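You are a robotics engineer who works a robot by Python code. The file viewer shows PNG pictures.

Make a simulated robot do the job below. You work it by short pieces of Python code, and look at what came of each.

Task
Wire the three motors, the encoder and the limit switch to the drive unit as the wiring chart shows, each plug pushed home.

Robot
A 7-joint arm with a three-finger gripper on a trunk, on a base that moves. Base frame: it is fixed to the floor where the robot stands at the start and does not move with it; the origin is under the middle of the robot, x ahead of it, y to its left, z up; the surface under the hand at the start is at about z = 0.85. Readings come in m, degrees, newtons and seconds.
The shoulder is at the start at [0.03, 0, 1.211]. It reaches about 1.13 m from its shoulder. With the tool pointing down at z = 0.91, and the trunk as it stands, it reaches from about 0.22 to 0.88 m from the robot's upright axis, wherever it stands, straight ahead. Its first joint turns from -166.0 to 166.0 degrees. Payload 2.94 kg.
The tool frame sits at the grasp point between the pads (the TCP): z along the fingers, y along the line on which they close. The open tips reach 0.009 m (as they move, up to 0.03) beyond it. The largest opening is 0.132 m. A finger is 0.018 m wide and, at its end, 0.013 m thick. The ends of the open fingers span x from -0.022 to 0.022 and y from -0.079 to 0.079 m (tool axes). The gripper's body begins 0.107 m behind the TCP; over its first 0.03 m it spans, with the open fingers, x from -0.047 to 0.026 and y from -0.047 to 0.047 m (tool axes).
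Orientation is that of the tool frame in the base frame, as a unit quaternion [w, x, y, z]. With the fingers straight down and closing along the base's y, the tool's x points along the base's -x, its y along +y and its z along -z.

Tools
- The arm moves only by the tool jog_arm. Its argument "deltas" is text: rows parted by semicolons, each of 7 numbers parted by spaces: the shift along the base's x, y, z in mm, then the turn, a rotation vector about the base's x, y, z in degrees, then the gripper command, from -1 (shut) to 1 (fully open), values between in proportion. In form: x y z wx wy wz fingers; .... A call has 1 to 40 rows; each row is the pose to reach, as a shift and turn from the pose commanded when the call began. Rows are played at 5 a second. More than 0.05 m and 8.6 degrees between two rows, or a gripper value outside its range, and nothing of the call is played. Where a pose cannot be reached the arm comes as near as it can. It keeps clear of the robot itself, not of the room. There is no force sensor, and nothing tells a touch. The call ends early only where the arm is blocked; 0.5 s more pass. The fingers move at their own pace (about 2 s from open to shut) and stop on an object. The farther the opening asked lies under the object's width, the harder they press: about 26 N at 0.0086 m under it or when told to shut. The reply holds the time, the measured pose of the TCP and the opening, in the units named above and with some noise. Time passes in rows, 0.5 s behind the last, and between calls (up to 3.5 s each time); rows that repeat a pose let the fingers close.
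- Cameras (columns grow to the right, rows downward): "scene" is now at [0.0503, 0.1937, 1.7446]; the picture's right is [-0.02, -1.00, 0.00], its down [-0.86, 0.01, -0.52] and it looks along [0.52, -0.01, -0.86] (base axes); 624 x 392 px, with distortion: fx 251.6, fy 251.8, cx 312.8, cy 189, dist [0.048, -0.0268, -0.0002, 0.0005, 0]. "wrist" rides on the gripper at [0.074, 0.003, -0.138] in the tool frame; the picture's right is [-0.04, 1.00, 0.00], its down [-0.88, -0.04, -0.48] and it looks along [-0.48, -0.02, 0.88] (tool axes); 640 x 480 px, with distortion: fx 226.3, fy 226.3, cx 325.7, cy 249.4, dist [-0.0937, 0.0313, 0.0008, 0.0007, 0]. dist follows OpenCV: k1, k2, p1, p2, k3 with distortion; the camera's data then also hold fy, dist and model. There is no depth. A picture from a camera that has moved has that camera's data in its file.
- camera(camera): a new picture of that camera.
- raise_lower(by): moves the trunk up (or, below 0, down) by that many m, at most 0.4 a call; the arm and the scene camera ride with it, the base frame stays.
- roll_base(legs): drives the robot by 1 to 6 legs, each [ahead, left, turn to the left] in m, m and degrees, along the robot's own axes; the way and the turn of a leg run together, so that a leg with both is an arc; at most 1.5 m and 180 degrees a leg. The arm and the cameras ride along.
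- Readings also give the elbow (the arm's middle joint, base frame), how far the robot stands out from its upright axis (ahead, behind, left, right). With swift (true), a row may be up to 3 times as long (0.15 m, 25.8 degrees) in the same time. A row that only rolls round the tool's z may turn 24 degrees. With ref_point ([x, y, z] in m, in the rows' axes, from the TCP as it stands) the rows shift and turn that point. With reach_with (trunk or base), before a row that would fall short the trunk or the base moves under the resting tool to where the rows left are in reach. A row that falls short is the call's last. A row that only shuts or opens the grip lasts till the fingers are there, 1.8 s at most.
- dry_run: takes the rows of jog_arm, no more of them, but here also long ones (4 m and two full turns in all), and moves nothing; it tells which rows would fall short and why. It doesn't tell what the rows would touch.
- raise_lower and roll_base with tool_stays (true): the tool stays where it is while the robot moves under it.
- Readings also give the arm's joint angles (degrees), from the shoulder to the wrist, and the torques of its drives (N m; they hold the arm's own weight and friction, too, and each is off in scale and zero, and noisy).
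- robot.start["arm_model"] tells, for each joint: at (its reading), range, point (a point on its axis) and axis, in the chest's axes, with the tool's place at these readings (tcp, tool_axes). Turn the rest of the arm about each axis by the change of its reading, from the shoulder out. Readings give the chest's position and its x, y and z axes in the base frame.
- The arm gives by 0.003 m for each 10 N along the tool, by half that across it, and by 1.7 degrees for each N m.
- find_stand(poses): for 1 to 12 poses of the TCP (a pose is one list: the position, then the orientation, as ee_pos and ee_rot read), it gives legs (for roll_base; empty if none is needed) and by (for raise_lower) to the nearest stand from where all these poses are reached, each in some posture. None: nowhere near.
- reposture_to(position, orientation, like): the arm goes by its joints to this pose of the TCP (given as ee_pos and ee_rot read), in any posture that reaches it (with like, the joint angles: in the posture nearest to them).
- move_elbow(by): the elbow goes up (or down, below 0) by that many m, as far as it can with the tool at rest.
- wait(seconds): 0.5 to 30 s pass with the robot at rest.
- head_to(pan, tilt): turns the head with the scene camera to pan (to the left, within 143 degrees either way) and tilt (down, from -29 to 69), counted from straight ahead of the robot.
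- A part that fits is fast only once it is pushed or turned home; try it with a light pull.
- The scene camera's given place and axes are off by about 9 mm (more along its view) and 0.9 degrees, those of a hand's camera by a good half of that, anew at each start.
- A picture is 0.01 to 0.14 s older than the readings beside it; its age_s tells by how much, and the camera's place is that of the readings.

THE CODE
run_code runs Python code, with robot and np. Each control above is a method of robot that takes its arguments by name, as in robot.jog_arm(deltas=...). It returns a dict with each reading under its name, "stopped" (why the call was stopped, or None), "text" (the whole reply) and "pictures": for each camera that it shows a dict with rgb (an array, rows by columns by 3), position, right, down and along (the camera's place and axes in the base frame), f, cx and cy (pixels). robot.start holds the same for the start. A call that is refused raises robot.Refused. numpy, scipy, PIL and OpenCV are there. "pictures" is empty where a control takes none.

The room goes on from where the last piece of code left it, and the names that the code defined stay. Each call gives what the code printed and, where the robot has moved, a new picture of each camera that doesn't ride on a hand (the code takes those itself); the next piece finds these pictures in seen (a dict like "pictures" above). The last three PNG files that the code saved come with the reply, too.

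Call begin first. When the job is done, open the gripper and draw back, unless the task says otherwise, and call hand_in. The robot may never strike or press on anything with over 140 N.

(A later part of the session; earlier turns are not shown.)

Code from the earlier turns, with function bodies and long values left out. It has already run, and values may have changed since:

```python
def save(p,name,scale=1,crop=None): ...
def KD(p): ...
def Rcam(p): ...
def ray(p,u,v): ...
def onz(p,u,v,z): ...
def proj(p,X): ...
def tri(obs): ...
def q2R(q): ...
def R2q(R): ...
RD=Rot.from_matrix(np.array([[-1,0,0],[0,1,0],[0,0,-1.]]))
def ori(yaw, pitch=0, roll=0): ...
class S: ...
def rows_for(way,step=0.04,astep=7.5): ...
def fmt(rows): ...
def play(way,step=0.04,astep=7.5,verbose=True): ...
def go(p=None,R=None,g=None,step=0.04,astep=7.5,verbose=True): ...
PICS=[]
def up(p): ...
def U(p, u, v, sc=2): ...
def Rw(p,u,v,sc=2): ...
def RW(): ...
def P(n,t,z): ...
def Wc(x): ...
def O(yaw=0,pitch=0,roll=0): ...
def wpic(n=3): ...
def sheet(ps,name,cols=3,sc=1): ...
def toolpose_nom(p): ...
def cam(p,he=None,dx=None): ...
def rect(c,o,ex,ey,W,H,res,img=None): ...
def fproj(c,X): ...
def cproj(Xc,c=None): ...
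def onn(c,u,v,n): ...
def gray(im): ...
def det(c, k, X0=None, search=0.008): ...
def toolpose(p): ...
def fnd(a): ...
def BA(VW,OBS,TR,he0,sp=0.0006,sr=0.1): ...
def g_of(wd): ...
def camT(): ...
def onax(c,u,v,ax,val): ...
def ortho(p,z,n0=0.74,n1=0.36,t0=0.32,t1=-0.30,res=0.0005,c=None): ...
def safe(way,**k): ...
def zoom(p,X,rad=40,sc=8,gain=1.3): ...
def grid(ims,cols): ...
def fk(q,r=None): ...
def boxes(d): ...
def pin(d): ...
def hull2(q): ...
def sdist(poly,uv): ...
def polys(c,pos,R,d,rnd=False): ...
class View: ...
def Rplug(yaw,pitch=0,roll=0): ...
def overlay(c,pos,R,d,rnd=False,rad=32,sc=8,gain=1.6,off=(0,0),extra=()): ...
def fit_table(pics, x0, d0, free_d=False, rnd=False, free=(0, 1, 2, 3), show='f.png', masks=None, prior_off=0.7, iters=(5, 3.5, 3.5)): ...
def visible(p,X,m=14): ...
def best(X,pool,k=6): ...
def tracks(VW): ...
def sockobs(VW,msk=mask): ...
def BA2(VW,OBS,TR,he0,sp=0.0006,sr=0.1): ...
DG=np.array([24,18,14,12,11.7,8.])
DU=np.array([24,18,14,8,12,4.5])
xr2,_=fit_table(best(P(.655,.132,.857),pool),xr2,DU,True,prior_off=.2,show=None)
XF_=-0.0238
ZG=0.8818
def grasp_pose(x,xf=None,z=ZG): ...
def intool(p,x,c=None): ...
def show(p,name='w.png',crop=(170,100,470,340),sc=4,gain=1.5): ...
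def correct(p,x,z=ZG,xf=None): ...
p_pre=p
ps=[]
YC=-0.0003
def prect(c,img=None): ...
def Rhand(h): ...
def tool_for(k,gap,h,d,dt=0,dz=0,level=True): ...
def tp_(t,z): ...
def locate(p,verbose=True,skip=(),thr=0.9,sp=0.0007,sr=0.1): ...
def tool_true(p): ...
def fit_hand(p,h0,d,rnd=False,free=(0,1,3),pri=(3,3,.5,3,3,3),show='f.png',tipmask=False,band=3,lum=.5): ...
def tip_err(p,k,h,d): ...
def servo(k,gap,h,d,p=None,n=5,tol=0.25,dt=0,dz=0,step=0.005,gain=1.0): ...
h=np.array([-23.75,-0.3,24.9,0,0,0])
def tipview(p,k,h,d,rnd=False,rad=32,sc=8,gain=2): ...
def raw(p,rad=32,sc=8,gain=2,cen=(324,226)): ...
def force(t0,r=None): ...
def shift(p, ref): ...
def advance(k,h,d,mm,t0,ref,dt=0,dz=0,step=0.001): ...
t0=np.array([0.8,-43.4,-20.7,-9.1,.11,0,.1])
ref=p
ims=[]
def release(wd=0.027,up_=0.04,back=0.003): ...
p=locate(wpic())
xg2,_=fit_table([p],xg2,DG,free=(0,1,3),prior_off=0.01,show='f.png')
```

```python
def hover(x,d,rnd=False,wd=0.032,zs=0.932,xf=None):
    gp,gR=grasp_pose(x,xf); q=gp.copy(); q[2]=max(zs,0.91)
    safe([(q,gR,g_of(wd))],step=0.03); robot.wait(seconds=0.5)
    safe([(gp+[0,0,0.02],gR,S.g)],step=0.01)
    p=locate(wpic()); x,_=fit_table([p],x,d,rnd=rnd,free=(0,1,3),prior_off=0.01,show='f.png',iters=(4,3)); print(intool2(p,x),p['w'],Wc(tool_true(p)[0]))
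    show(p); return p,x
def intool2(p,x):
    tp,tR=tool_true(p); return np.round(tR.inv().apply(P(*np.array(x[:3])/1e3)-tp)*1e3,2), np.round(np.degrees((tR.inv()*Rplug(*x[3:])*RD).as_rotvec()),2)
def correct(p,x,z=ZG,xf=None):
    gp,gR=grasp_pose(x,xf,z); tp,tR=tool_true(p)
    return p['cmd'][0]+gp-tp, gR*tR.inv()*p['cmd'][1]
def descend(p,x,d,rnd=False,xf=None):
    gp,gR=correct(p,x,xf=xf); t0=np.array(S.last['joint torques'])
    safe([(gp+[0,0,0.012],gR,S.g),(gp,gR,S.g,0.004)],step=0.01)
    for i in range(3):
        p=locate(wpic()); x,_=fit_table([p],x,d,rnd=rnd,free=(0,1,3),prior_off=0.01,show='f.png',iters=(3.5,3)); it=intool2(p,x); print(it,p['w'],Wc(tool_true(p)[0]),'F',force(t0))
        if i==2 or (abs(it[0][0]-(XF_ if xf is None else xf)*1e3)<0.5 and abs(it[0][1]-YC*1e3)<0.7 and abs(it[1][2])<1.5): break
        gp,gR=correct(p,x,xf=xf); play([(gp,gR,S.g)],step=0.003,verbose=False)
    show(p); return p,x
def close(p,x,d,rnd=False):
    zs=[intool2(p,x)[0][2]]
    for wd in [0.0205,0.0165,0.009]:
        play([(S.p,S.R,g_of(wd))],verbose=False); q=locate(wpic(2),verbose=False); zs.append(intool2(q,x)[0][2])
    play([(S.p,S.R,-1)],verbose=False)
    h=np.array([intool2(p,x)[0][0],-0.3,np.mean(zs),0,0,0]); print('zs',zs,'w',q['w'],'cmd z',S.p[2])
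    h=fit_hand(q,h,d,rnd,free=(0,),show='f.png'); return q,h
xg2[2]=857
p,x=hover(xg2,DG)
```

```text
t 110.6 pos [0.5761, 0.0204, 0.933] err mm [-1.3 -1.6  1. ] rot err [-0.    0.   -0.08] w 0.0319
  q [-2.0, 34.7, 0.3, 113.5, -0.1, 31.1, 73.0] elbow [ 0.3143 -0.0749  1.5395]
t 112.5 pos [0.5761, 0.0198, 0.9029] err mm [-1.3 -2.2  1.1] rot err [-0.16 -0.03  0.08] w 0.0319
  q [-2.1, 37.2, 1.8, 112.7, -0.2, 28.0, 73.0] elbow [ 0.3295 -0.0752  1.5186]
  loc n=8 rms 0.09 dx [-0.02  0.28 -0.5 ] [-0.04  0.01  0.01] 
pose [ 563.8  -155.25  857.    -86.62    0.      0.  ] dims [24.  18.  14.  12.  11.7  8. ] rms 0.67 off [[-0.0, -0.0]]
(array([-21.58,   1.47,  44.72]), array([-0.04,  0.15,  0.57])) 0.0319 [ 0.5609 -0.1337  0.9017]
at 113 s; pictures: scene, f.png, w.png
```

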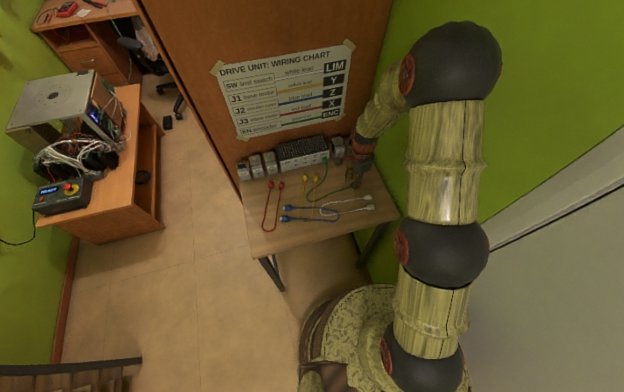

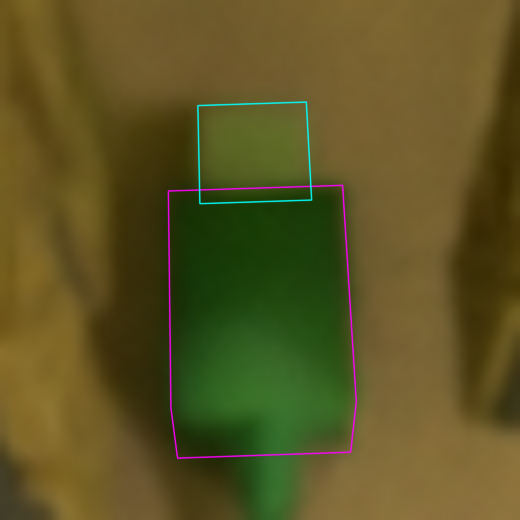

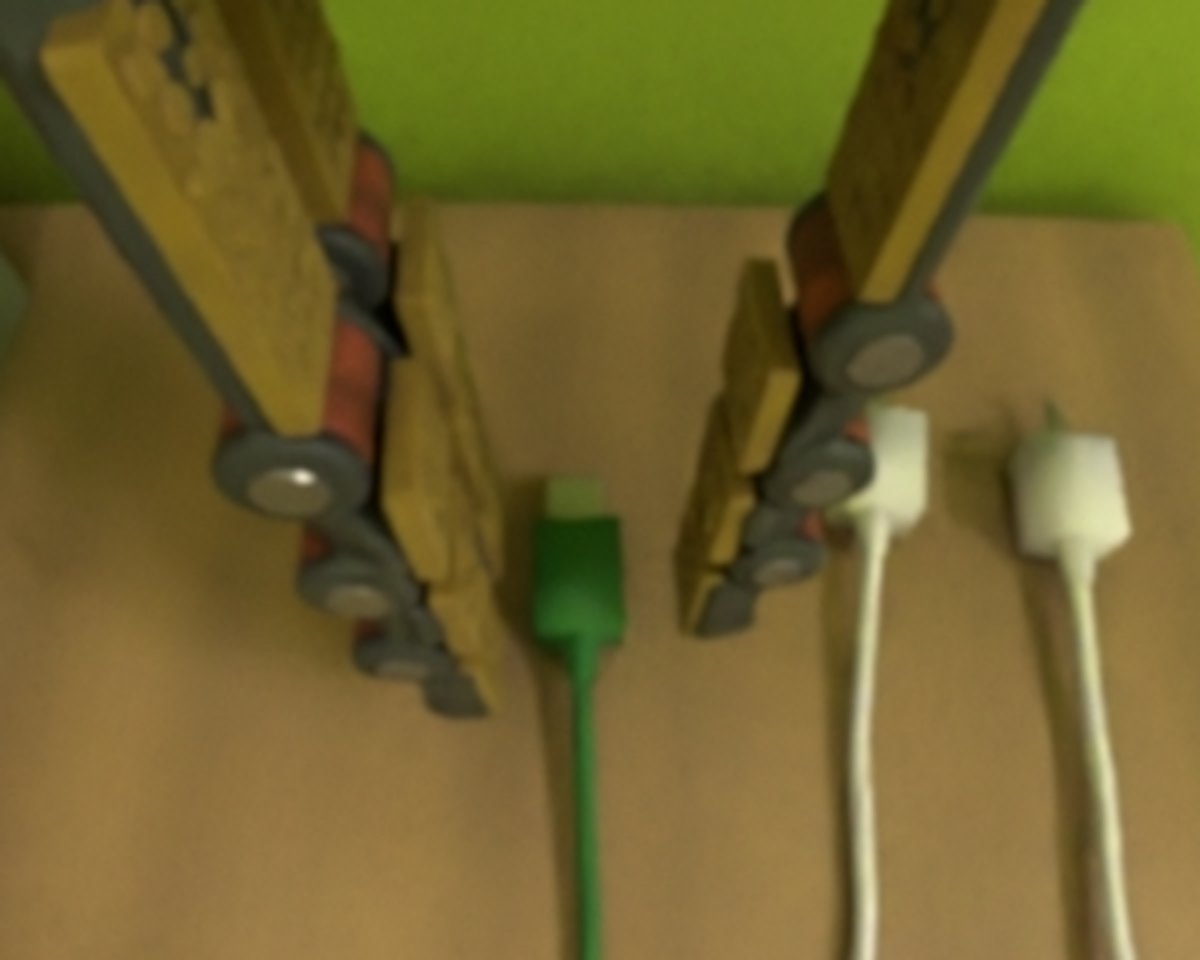

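```python
p,x=descend(p,x,DG); q,h=close(p,x,DG); pg=q
assert 0.017<q['w']<0.0195
tp,tR=tool_for('EN',20,h,DG); print(Wc(tp))
safe([(S.p+[0,0,0.03],S.R,-1,0.008),(tp+P(-0.02,0.03,0.008),tR,-1,0.015)],astep=5); robot.wait(seconds=.5); t0=np.array(robot.wait(seconds=.5)['joint torques'])
for dt_ in (0.015,0.007,0):
    safe([(tp+P(-0.01,dt_,0.004),tR,-1,0.005)]); print(force(t0),S.last['joint torques'])
safe([(tp,tR,-1,0.005)])
p=locate(wpic(),2); fit_hand(p,h,DG,free=(0,)); print(tip_err(p,'EN',h,DG),force(t0)); save(up(p),'a.png',2)
```

```text
t 114.4 pos [0.5773, 0.0226, 0.8819] err mm [-1.3 -2.  -0. ] rot err [-0.6   0.16  0.23] w 0.0319
  q [-2.4, 39.0, 2.7, 111.8, -0.4, 26.3, 73.9] elbow [ 0.3399 -0.078   1.5036]
  loc n=8 rms 0.15 dx [ 0.32 -0.28 -0.73] [-0.03  0.03  0.03] 
pose [ 563.95 -155.14  857.    -86.44    0.      0.  ] dims [24.  18.  14.  12.  11.7  8. ] rms 0.56 off [[-0.0, -0.0]]
(array([-23.34,   0.16,  24.52]), array([-0.12,  0.2 , -0.12])) 0.0319 [ 0.5624 -0.1318  0.8814] F [-0.1  0.2 -1.2]
zs [np.float64(24.52), np.float64(24.76), np.float64(24.53), np.float64(24.99)] w 0.0182 cmd z 0.8819399377805438
  hand [-24.92  -0.3   24.7    0.     0.     0.  ] rms 1.26
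[ 0.6554 -0.207   0.9048]
t 124.1 pos [0.6581, -0.0043, 0.9123] err mm [-1.5 -1.9 -0.5] rot err [-0.08 -0.24 -0.3 ] w 0.0182
  q [0.5, 42.9, 1.0, 98.7, 0.0, 37.0, -15.6] elbow [ 0.3532 -0.0993  1.4877]
t 126.7 pos [0.6715, -0.0154, 0.9098] err mm [-1.7 -1.2  1. ] rot err [-0.1  -0.13 -0.3 ] w 0.0182
  q [1.5, 44.5, 0.6, 96.3, 0.0, 38.1, -16.6] elbow [ 0.3613 -0.1066  1.4801]
[-0.2  0.1  2. ] [0.82, -42.36, -21.37, -9.84, 0.09, 0.12, 0.05]
t 127.6 pos [0.675, -0.0232, 0.9098] err mm [-0.3 -1.3  1. ] rot err [0.11 0.02 0.15] w 0.0182
  q [2.2, 44.9, 0.6, 95.7, 0.1, 38.5, -17.7] elbow [ 0.3625 -0.1126  1.4781]
[0.1 0.2 1.2] [0.4, -42.96, -20.96, -9.52, 0.12, 0.01, 0.09]
t 128.4 pos [0.6765, -0.0297, 0.9103] err mm [-0.7 -1.1  1.5] rot err [0.11 0.02 0.26] w 0.0182
  q [2.7, 45.0, 0.6, 95.4, 0.1, 38.6, -18.3] elbow [ 0.3604 -0.1169  1.4751]
[0.2 1.1 0.4] [0.04, -43.12, -21.2, -8.03, 0.28, -0.11, 0.12]
t 129.4 pos [0.6868, -0.0268, 0.9055] err mm [-0.  -0.8  0.7] rot err [0.11 0.02 0.15] w 0.0182
  q [2.4, 46.5, 0.3, 93.4, 0.1, 39.4, -17.9] elbow [ 0.3689 -0.1147  1.4676]
  loc n=10 rms 0.26 dx [ 0.22  0.17 -0.87] [-0.11  0.02  0.02] Ys Zs Zl ENCl ENCll ENClr J3ll ENs ENl ENlr
  hand [-24.89  -0.3   24.7    0.     0.     0.  ] rms 1.01
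(array([-20.6271,  -0.2753,  -0.264 ]), array([ 0.1576, -0.0036, -0.0328])) [-0.3  0.5  2.5]
at 130 s; pictures: scene, w.png, f.png, a.png
```

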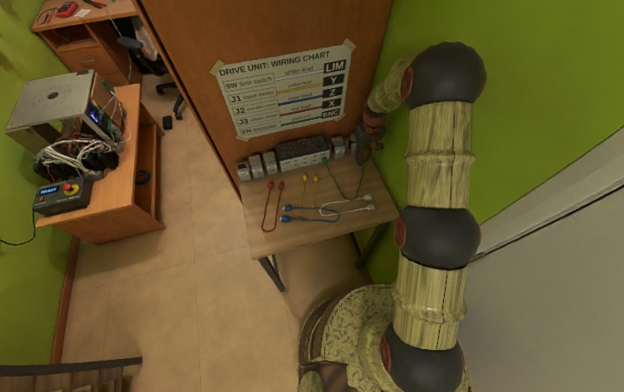

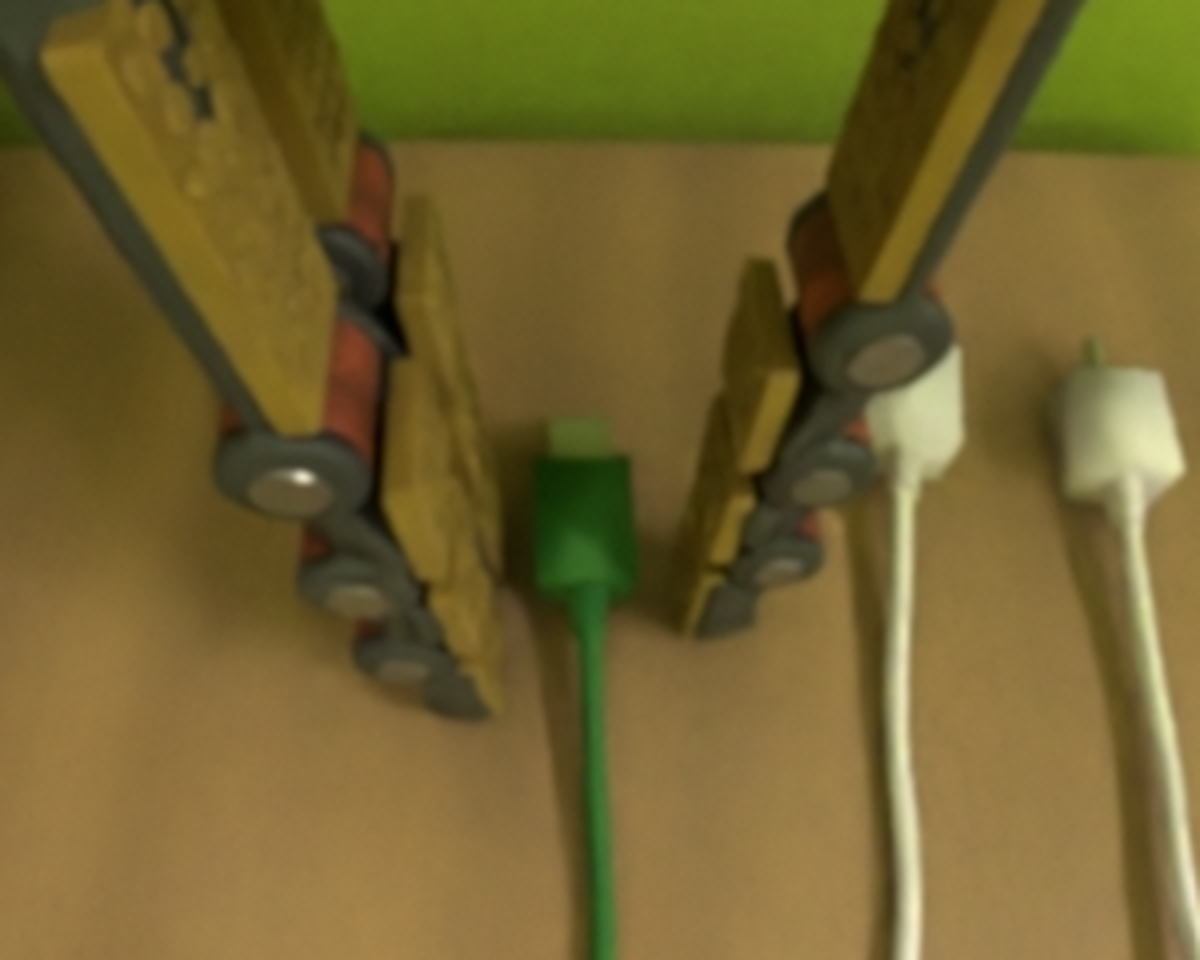

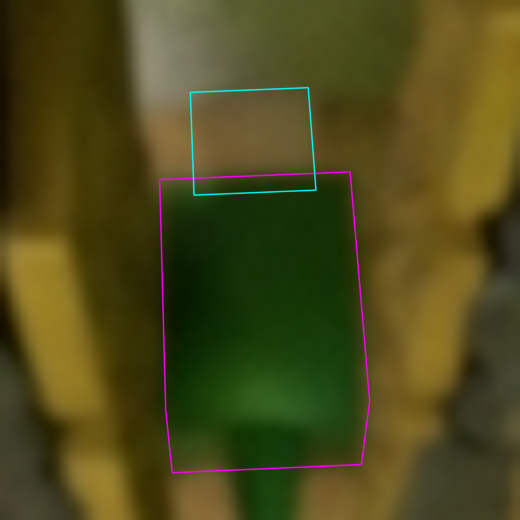

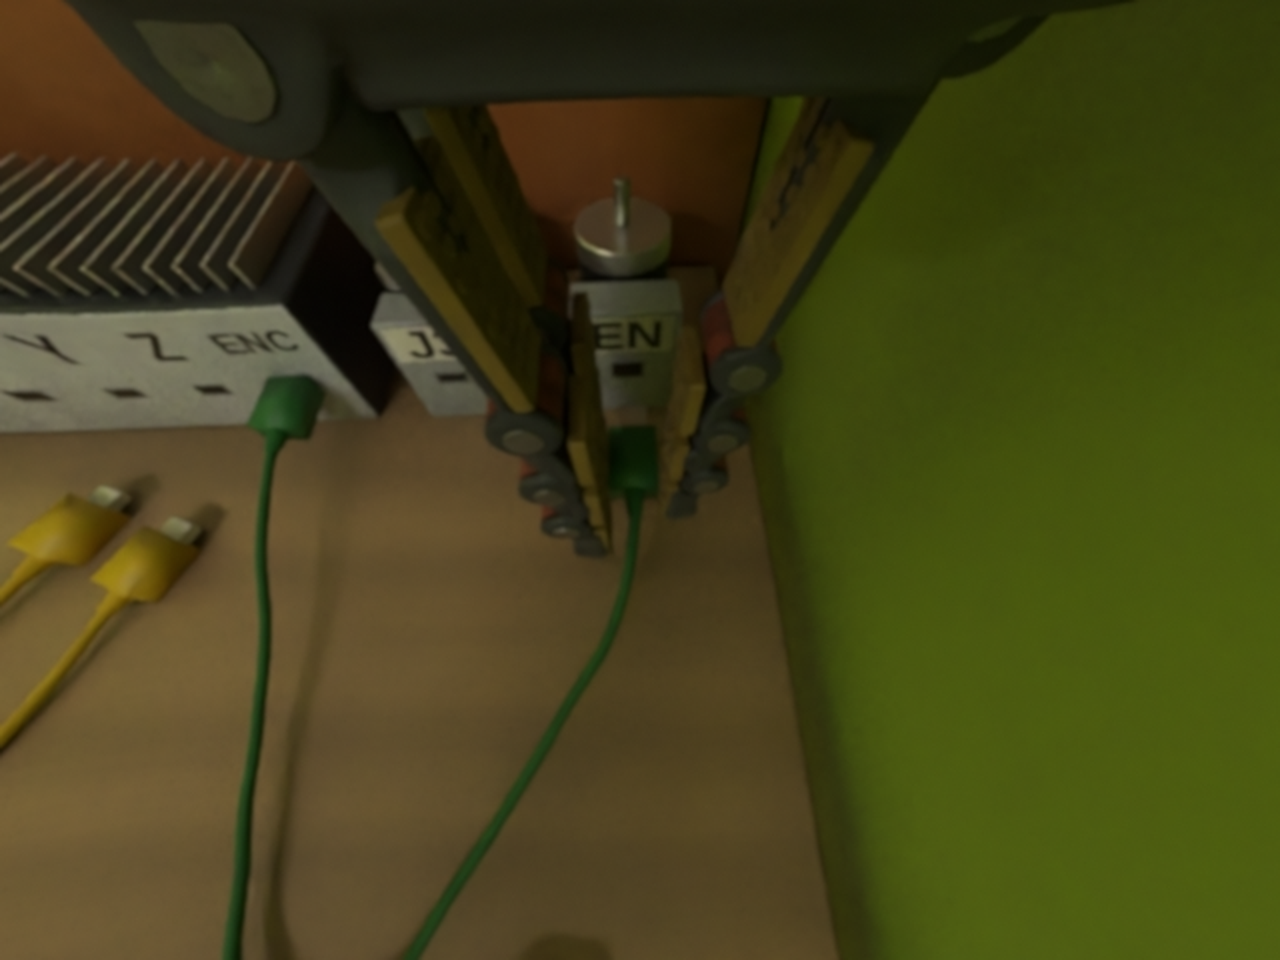

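```python
i0=pg['id']; seq=[p_pre,ps[-1]]+PICS[i0-3:i0+1]
save(grid([raw(q,gain=2.5) for q in seq],3),'a.png')
for q in seq: fit_hand(q,h,DG,free=(0,1,3,4),pri=(5,5,5,5,8,5),show=None,lum=.3); print(np.round(Wc(tool_true(q)[0])*1e3,2),q['w'])
```

```text
hand [-23.16  -0.9   24.7    0.18  -5.52   0.  ] rms 0.51
[ 604.72 -128.68  881.39] 0.0318
  hand [-23.31  -0.35  24.7    0.38  -4.51   0.  ] rms 0.84
[ 604.06 -129.45  881.69] 0.0181
  hand [-23.2    0.11  24.7   -0.04  -4.5    0.  ] rms 0.54
[ 562.43 -131.76  881.44] 0.0319
  hand [-23.16   0.03  24.7   -0.28  -3.63   0.  ] rms 0.68
[ 562.55 -132.08  881.89] 0.021
  hand [-24.36  -0.14  24.7   -0.3   -4.58   0.  ] rms 0.76
[ 562.25 -131.56  881.55] 0.0182
  hand [-24.46  -0.18  24.7   -0.21  -4.37   0.  ] rms 0.91
[ 562.13 -131.65  882.01] 0.0182
at 130 s; pictures: a.png
```

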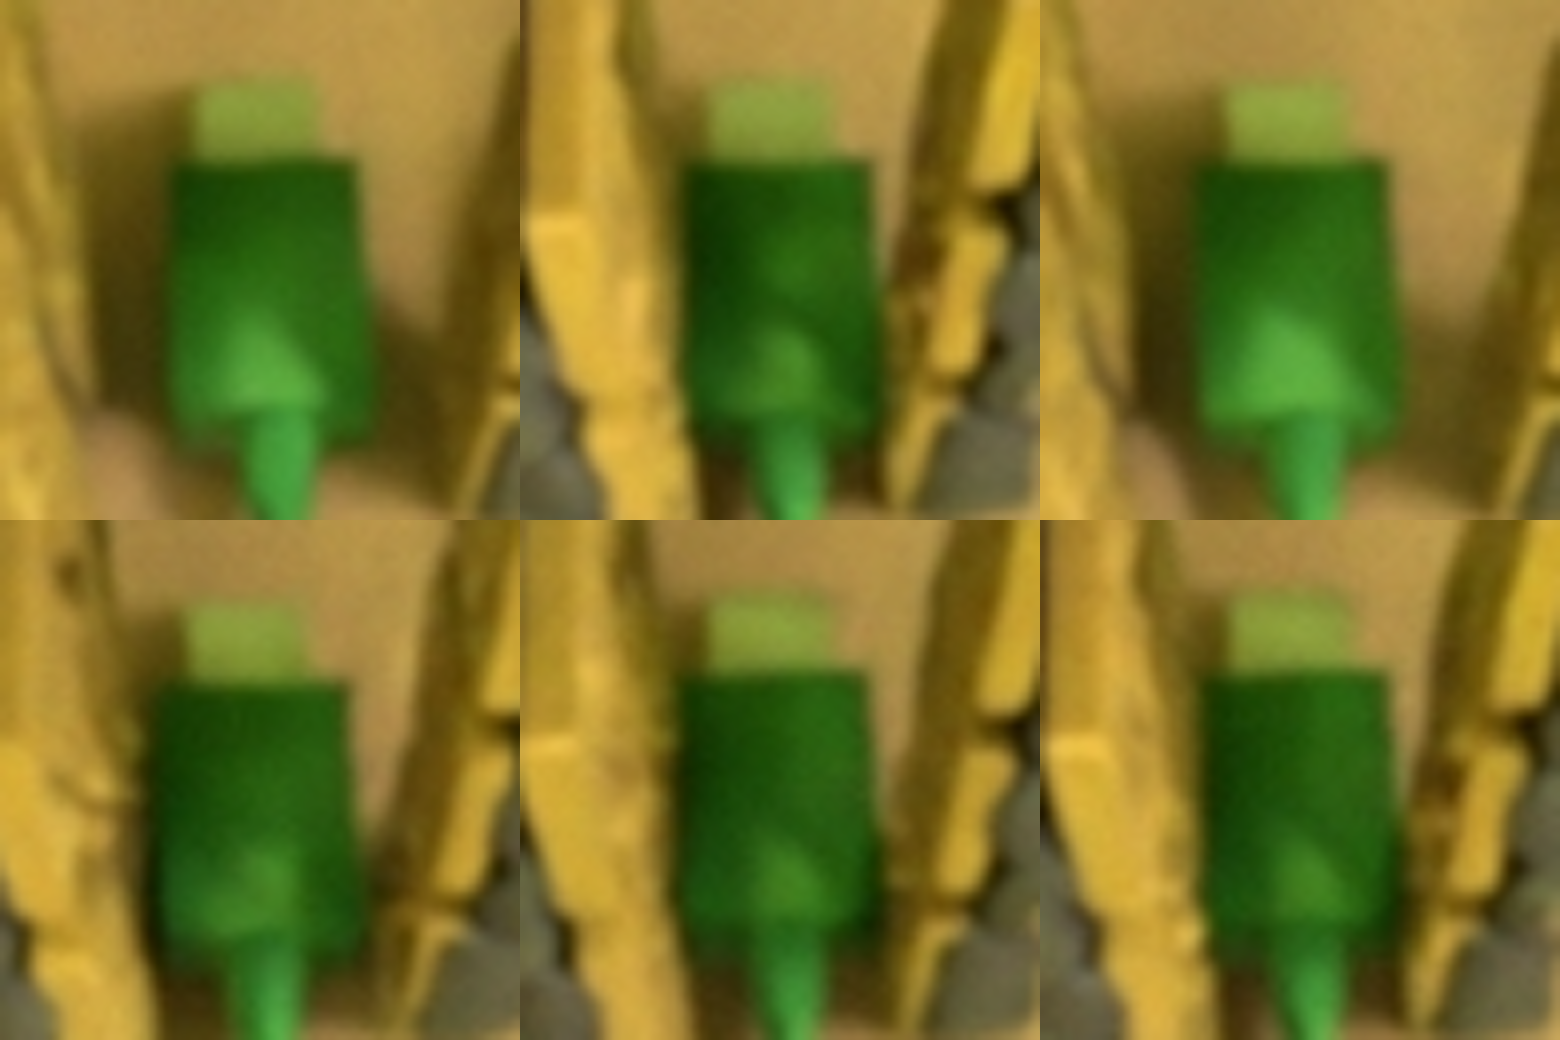

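```python
def tare(n=4):
    ts=[]
    for i in range(n): S.last=robot.wait(seconds=0.5); ts.append(S.last['joint torques'])
    return np.mean(ts,0)
def feed(k,h,d,t0,ref,p,fmax=14,n=26,st=1.5):
    ims=[]; ok=False
    for i in range(n):
        e=p['e'] if 'e' in p else tip_err(p,k,h,d)[0]
        dt,dz=((-0.6*e[1],-0.6*e[2]) if e[0]<-0.6 else (0,0))
        p=advance(k,h,d,st,t0,ref,dt if abs(dt)>.15 else 0,dz if abs(dz)>.15 else 0); ims.append(raw(p,sc=4))
        if p['F'][0]>6.5 and p['e'][0]<2.2: print('BLOCKED at the mouth'); break
        if p['F'][0]>fmax: ok=True; break
    save(grid(ims,7),'a.png'); return p,ok
h[0]=-24.7
p=servo('EN',8,h,DG,p,n=1); p=servo('EN',3,h,DG,p); t0=tare(); ref=p
save(np.hstack([tipview(p,'EN',h,DG,gain=3),raw(p,gain=3)]),'b.png')
p,ok=feed('EN',h,DG,t0,ref,p)
```

```text
tip [-20.84  -0.28  -0.26] ang [ 0.16 -0.   -0.03] tq [0.69, -44.3, -22.02, -8.57, 0.17, -0.01, 0.08]
  tip [-8.04 -0.23  0.44] ang [0.22 0.02 0.08] tq [0.85, -44.14, -22.37, -9.48, 0.19, -0.11, 0.09]
  tip [-8.04 -0.23  0.44] ang [0.22 0.02 0.08] tq [0.85, -44.14, -22.37, -9.48, 0.19, -0.11, 0.09]
  tip [-2.94 -0.55  0.25] ang [0.2  0.01 0.  ] tq [0.77, -44.75, -22.57, -10.41, 0.07, 0.09, 0.07]
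  tip [-2.61  0.07  0.42] ang [ 0.18  0.02 -0.01] tq [0.52, -44.59, -22.23, -9.97, 0.14, -0.09, -0.07]
  tip [-3.45 -0.01 -0.43] ang [0.23 0.01 0.02] tq [0.83, -44.41, -21.94, -9.17, 0.14, 0.08, 0.08]
  tip [-3.5   0.02 -0.4 ] ang [ 0.21  0.01 -0.  ] tq [0.29, -44.68, -21.68, -9.54, 0.09, -0.07, 0.05]
  tip [-3.19  0.26  0.31] ang [0.21 0.02 0.01] tq [0.91, -44.77, -22.76, -9.55, 0.01, -0.11, 0.11]
  adv 1.5 tip [-2.21 -0.39  0.47] ang [0.19 0.07 0.03] F [ 0.3 -0.1  0.1] slip px -0.15 w 0.0182 cmd [ 675.3 -206.2  904.6]
  adv 1.5 tip [-0.28  0.17  0.32] ang [0.2  0.05 0.  ] F [0.6 0.3 0.3] slip px -0.17 w 0.0182 cmd [ 676.8 -206.   904.3]
  adv 1.5 tip [ 1.48 -0.01 -0.54] ang [ 0.23 -0.04  0.04] F [ 0.9 -0.  -0.1] slip px -0.28 w 0.0182 cmd [ 678.3 -206.   904.3]
  adv 1.5 tip [ 2.39  0.08 -0.42] ang [ 0.31 -0.13  0.11] F [ 2.2 -1.   1.5] slip px -0.34 w 0.0182 cmd [ 679.8 -206.   904.3]
  adv 1.5 tip [ 2.94  0.14 -0.25] ang [ 0.18 -0.16  0.03] F [3.2 0.4 1.3] slip px -0.32 w 0.0182 cmd [ 681.3 -206.   904.3]
  adv 1.5 tip [ 5.26  0.06 -0.12] ang [ 0.16 -0.17 -0.01] F [ 2.3 -0.5  2.1] slip px -0.51 w 0.0182 cmd [ 682.8 -206.   904.3]
  adv 1.5 tip [ 5.53  0.12 -0.16] ang [ 0.15 -0.24  0.01] F [3.5 0.3 2. ] slip px -0.7 w 0.0182 cmd [ 684.3 -206.   904.3]
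  adv 1.5 tip [ 6.52  0.09 -0.1 ] ang [ 0.17 -0.29  0.  ] F [5.8 0.1 1.6] slip px -0.75 w 0.0182 cmd [ 685.8 -206.   904.3]
  adv 1.5 tip [ 7.23  0.1  -0.26] ang [ 0.23 -0.44  0.07] F [ 7.1 -0.4  1.7] slip px -1.11 w 0.0182 cmd [ 687.3 -206.   904.3]
  adv 1.5 tip [ 7.75 -0.05 -0.15] ang [ 0.25 -0.52  0.1 ] F [ 8.5 -1.   0.5] slip px -0.66 w 0.0182 cmd [ 688.8 -206.   904.3]
  adv 1.5 tip [11.13 -0.01 -0.1 ] ang [ 0.17 -0.41  0.02] F [6.  0.  0.6] slip px -0.8 w 0.0182 cmd [ 690.3 -206.   904.3]
  adv 1.5 tip [11.78 -0.   -0.14] ang [ 0.21 -0.39  0.01] F [ 6.9 -0.4  1.5] slip px -0.85 w 0.0182 cmd [ 691.8 -206.   904.3]
  adv 1.5 tip [12.03  0.07 -0.31] ang [ 0.33 -0.66  0.08] F [ 9.5 -1.   1.7] slip px -0.71 w 0.0182 cmd [ 693.3 -206.   904.3]
  adv 1.5 tip [11.96 -0.01 -0.34] ang [ 0.28 -0.75  0.06] F [11.9 -0.2  1.9] slip px -0.78 w 0.0182 cmd [ 694.8 -206.   904.3]
  adv 1.5 tip [12.07 -0.11 -0.59] ang [ 0.37 -1.09  0.1 ] F [15.8 -0.6  0.7] slip px -0.78 w 0.0182 cmd [ 696.3 -206.   904.3]
at 155 s; pictures: scene, b.png, a.png
```

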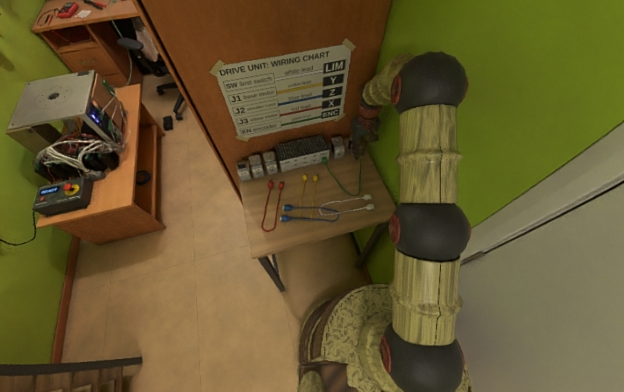

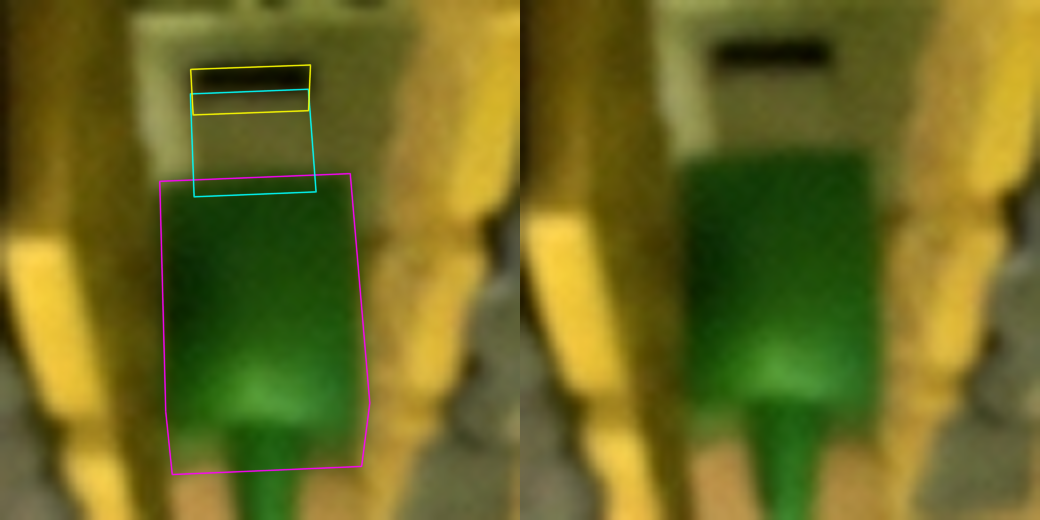

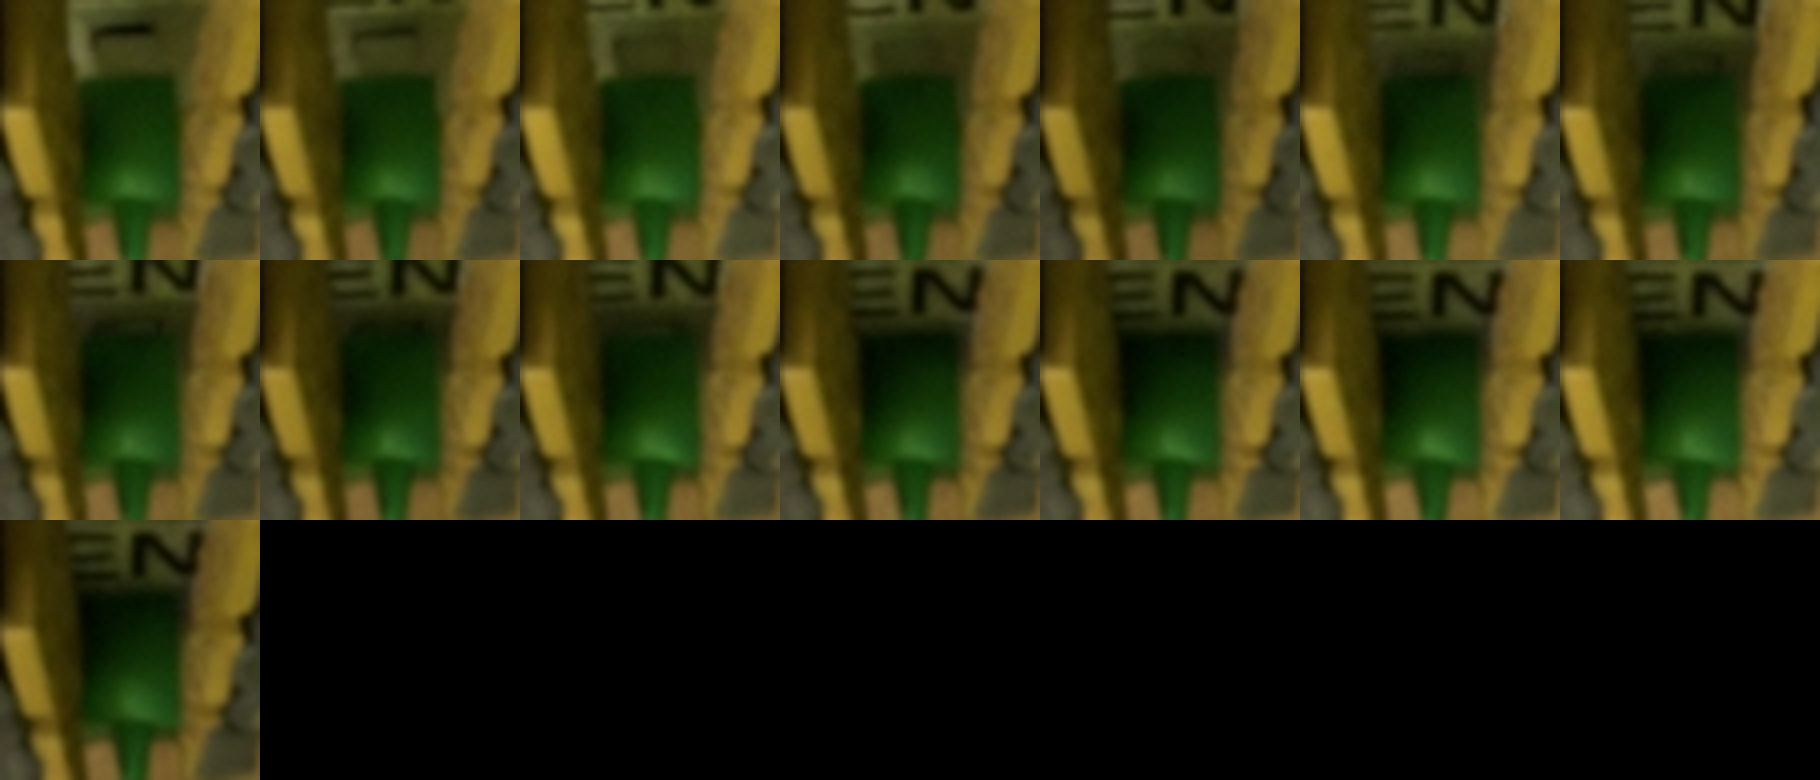

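```python
def pulltest(k,h,d,t0,ref,p,pull=3.0):
    depth=p['e'][0]
    p=advance(k,h,d,-round((p['F'][0]-2)/1.75,1),t0,ref,step=0.002)
    for i in range(6):
        p=advance(k,h,d,-1.0,t0,ref)
        if p['F'][0]<-pull or p['e'][0]<depth-0.6: break
    held=p['e'][0]>depth-0.6; print('pull',p['F'][0],'held',held)
    if held:
        p=advance(k,h,d,round((6-p['F'][0])/1.7,1),t0,ref,step=0.002); p=advance(k,h,d,-round(p['F'][0]/1.8,1),t0,ref,step=0.002)
    return p,held
p,held=pulltest('EN',h,DG,t0,ref,p); assert held
release(0.026)
safe([(P(0.63,-0.12,0.97),O(0),S.g),(P(0.60,0.03,1.0),O(0,-12),1)]); robot.wait(seconds=1.5)
p=locate(wpic()); m1=p; save(np.clip(ortho(p,0.857,c=p['cam'])*1.3,0,255).astype(np.uint8),'a.png')
```

```text
adv -7.9 tip [12.12  0.02 -0.76] ang [ 0.38 -0.2  -0.  ] F [ 1.6 -0.2  1.7] slip px -0.92 w 0.0182 cmd [ 688.4 -206.   904.3]
  adv -1.0 tip [11.96 -0.04 -0.59] ang [ 0.23  0.08 -0.11] F [-2.9  0.4  3.6] slip px -0.8 w 0.0182 cmd [ 687.4 -206.   904.3]
  adv -1.0 tip [11.84 -0.08 -0.37] ang [ 0.13  0.32 -0.17] F [-5.3  0.9  3.3] slip px -0.81 w 0.0182 cmd [ 686.4 -206.   904.3]
pull -5.3 held True
  adv 6.6 tip [11.89 -0.07 -0.4 ] ang [ 0.02 -0.54 -0.08] F [6.1 1.3 3.7] slip px -1.02 w 0.0182 cmd [ 693.  -206.   904.3]
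  adv -3.4 tip [11.8  -0.13 -0.25] ang [ 0.2  -0.13 -0.07] F [ 1.3 -0.3  2.4] slip px -0.85 w 0.0182 cmd [ 689.6 -206.   904.3]
t 164.7 pos [0.7051, -0.0211, 0.9443] err mm [-1.9 -1.7  0. ] rot err [-0.02  0.11 -0.19] w 0.0259
  q [1.9, 45.5, -0.7, 89.9, 0.0, 45.1, -17.0] elbow [ 0.3612 -0.1106  1.478 ]
t 167.2 pos [0.5717, 0.1893, 1.0001] err mm [1.1 1.4 0.1] rot err [ 0.24 -0.04  0.09] w 0.132
  q [-18.7, 35.8, 1.1, 97.8, 1.1, 56.9, 2.5] elbow [0.3286 0.0095 1.5294]
  loc n=17 rms 0.10 dx [-0.   -0.4  -0.47] [-0.04  0.01  0.01]
at 169 s; pictures: scene, a.png
```

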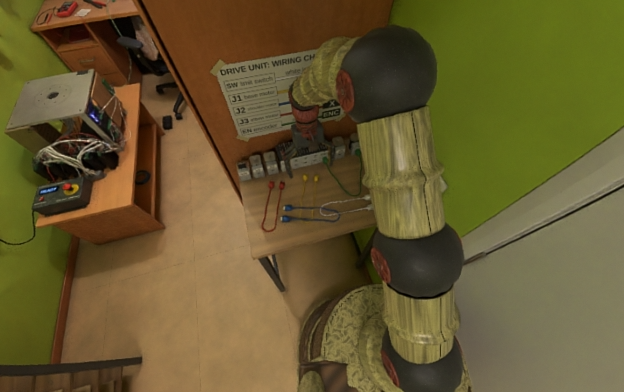

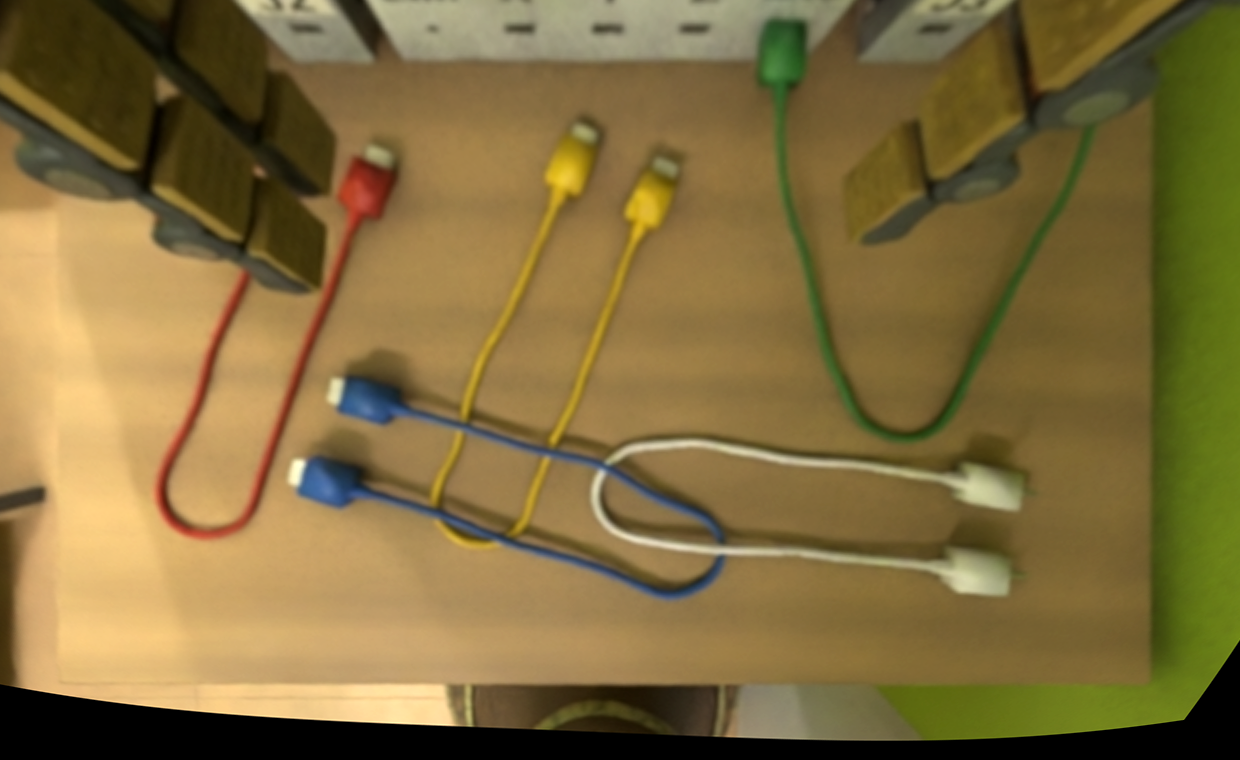

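```python
xr2[2]=857
xr2,_=fit_table([m1],xr2,DU,free=(0,1,3),prior_off=0.01,show=None)
p,x=hover(xr2,DU)
```

```text
pose [657.31 132.21 857.   -22.07   0.     0.  ] dims [24.  18.  14.   8.  12.   4.5] rms 1.38 off [[0.0, 0.0]]
t 170.8 pos [0.5753, 0.3034, 0.9328] err mm [ 0.1 -1.3  0.8] rot err [-0.12 -0.11 -0.18] w 0.0324
  q [-29.1, 38.7, 4.9, 97.3, -0.2, 38.8, 36.2] elbow [0.3431 0.0658 1.498 ]
t 172.6 pos [0.5738, 0.304, 0.9016] err mm [-1.4 -0.7 -0.2] rot err [-0.12 -0.11 -0.18] w 0.032
  q [-29.2, 40.9, 6.2, 96.6, -0.2, 36.0, 36.2] elbow [0.359  0.0716 1.4827]
  loc n=15 rms 0.14 dx [-0.19  0.06  0.47] [-0.03 -0.05  0.07] 
pose [656.82 131.83 857.   -22.88   0.     0.  ] dims [24.  18.  14.   8.  12.   4.5] rms 0.8 off [[0.0, -0.0]]
(array([-24.31,  -0.27,  44.64]), array([-0.1 ,  0.09,  0.7 ])) 0.032 [0.6344 0.1414 0.9016]
at 173 s; pictures: scene, f.png, w.png
```

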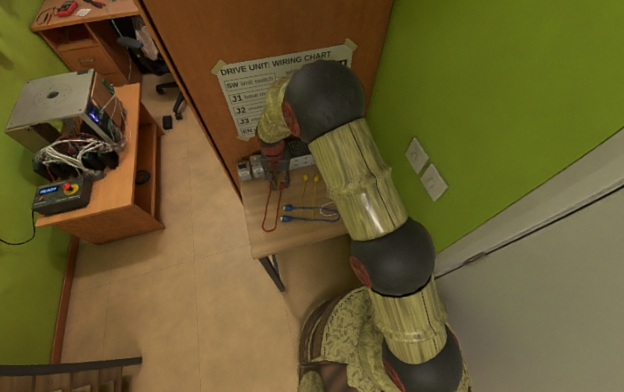

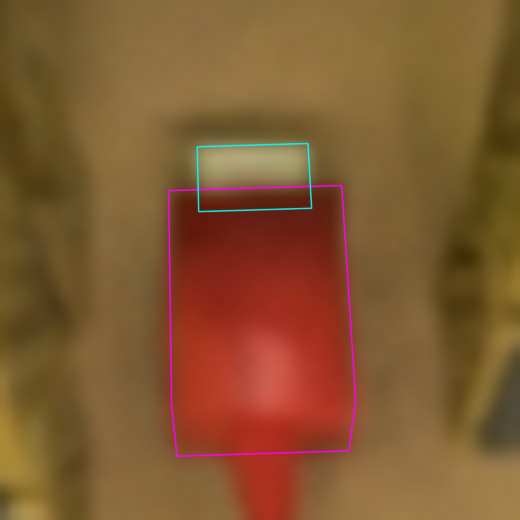

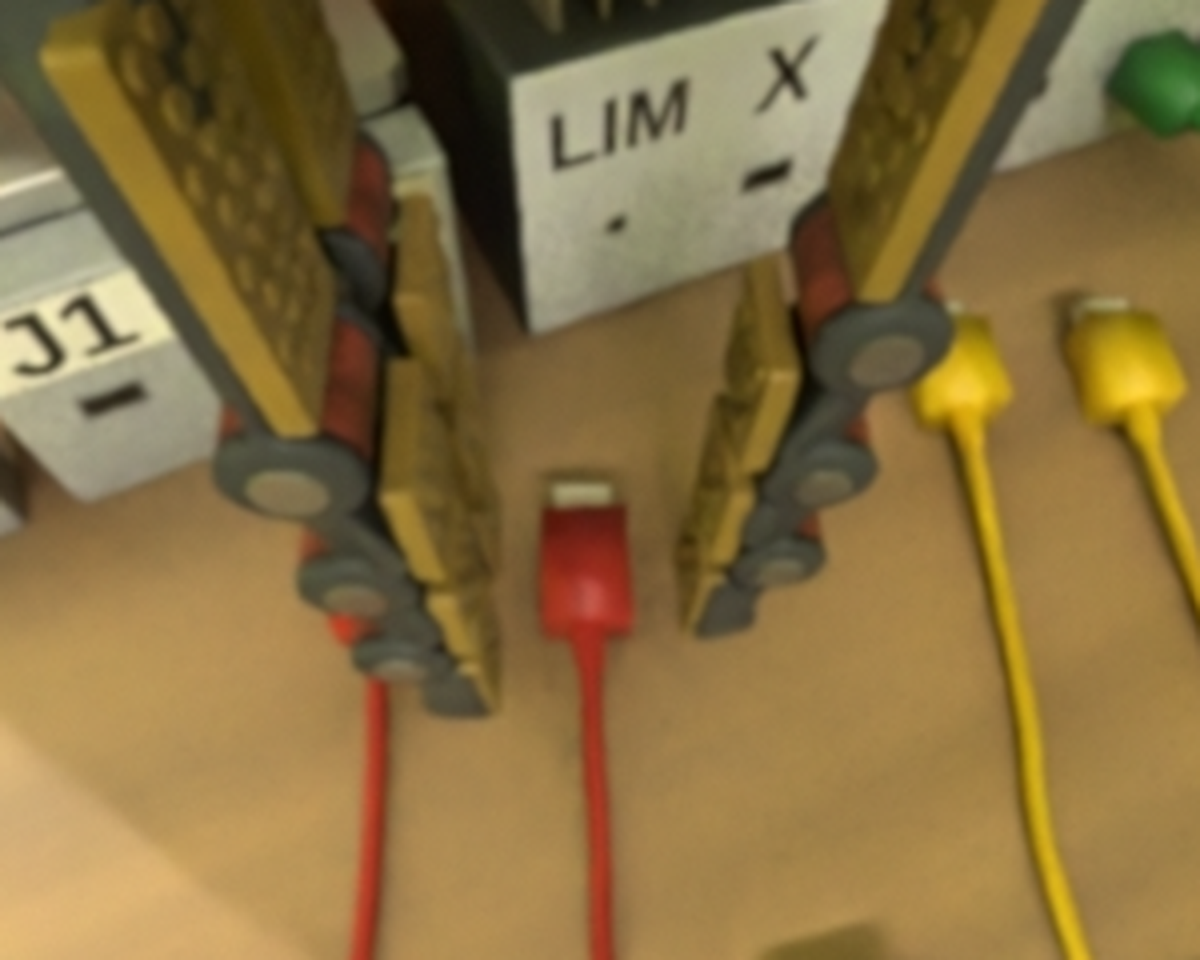

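```python
p,x=descend(p,x,DU); q,h=close(p,x,DU); pg=q
assert 0.017<q['w']<0.0195
safe([(S.p+[0,0,0.025],S.R,-1,0.008),(P(0.63,0.13,0.98),O(-25),-1,0.015),(P(0.62,0.04,0.98),O(-30),-1,0.015)])
p=wpic(); save(up(p),'a.png',2)
```

```text
t 174.2 pos [0.5742, 0.3045, 0.8826] err mm [-1.6 -0.4  0.6] rot err [ 0.12  0.03 -0.05] w 0.032
  q [-29.0, 42.2, 7.1, 96.1, 0.6, 34.0, 35.9] elbow [0.3647 0.0731 1.4724]
  loc n=10 rms 0.23 dx [-0.07 -0.33 -0.  ] [-0.04 -0.03  0.02] 
pose [656.73 132.27 857.   -22.92   0.     0.  ] dims [24.  18.  14.   8.  12.   4.5] rms 0.9 off [[0.0, -0.0]]
(array([-24.76,   0.66,  25.45]), array([ 0.28, -0.04,  0.17])) 0.032 [0.6336 0.1411 0.8825] F [ 0.3 -0.8 -0.2]
  loc n=9 rms 0.18 dx [ 0.41 -0.42  0.5 ] [ 0.   -0.04 -0.  ] 
pose [656.65 132.16 857.   -23.3    0.     0.  ] dims [24.  18.  14.   8.  12.   4.5] rms 0.86 off [[0.0, -0.0]]
(array([-22.86,  -0.39,  24.58]), array([-0.31, -0.02,  0.56])) 0.032 [0.6358 0.1415 0.8816] F [-0.1 -0.1 -0.2]
  loc n=11 rms 0.20 dx [-0.06  0.05 -0.29] [-0.07 -0.03  0.09] 
pose [656.68 132.11 857.   -23.01   0.     0.  ] dims [24.  18.  14.   8.  12.   4.5] rms 0.91 off [[0.0, 0.0]]
(array([-23.84,  -0.3 ,  24.4 ]), array([ 0.23, -0.04, -0.24])) 0.032 [0.6349 0.1417 0.8814] F [ 0.  -0.1  0.1]
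zs [np.float64(24.4), np.float64(24.67), np.float64(25.16), np.float64(25.17)] w 0.0181 cmd z 0.8815437382647688
  hand [-23.83  -0.3   24.85   0.     0.     0.  ] rms 1.42
t 185.5 pos [0.5859, 0.1999, 0.9805] err mm [-1.3 -2.9  0.5] rot err [ 0.11 -0.01  0.05] w 0.0181
  q [-19.8, 30.6, 6.5, 102.0, 0.0, 40.5, 34.4] elbow [0.3102 0.0139 1.5363]
at 186 s; pictures: scene, w.png, f.png, a.png
```

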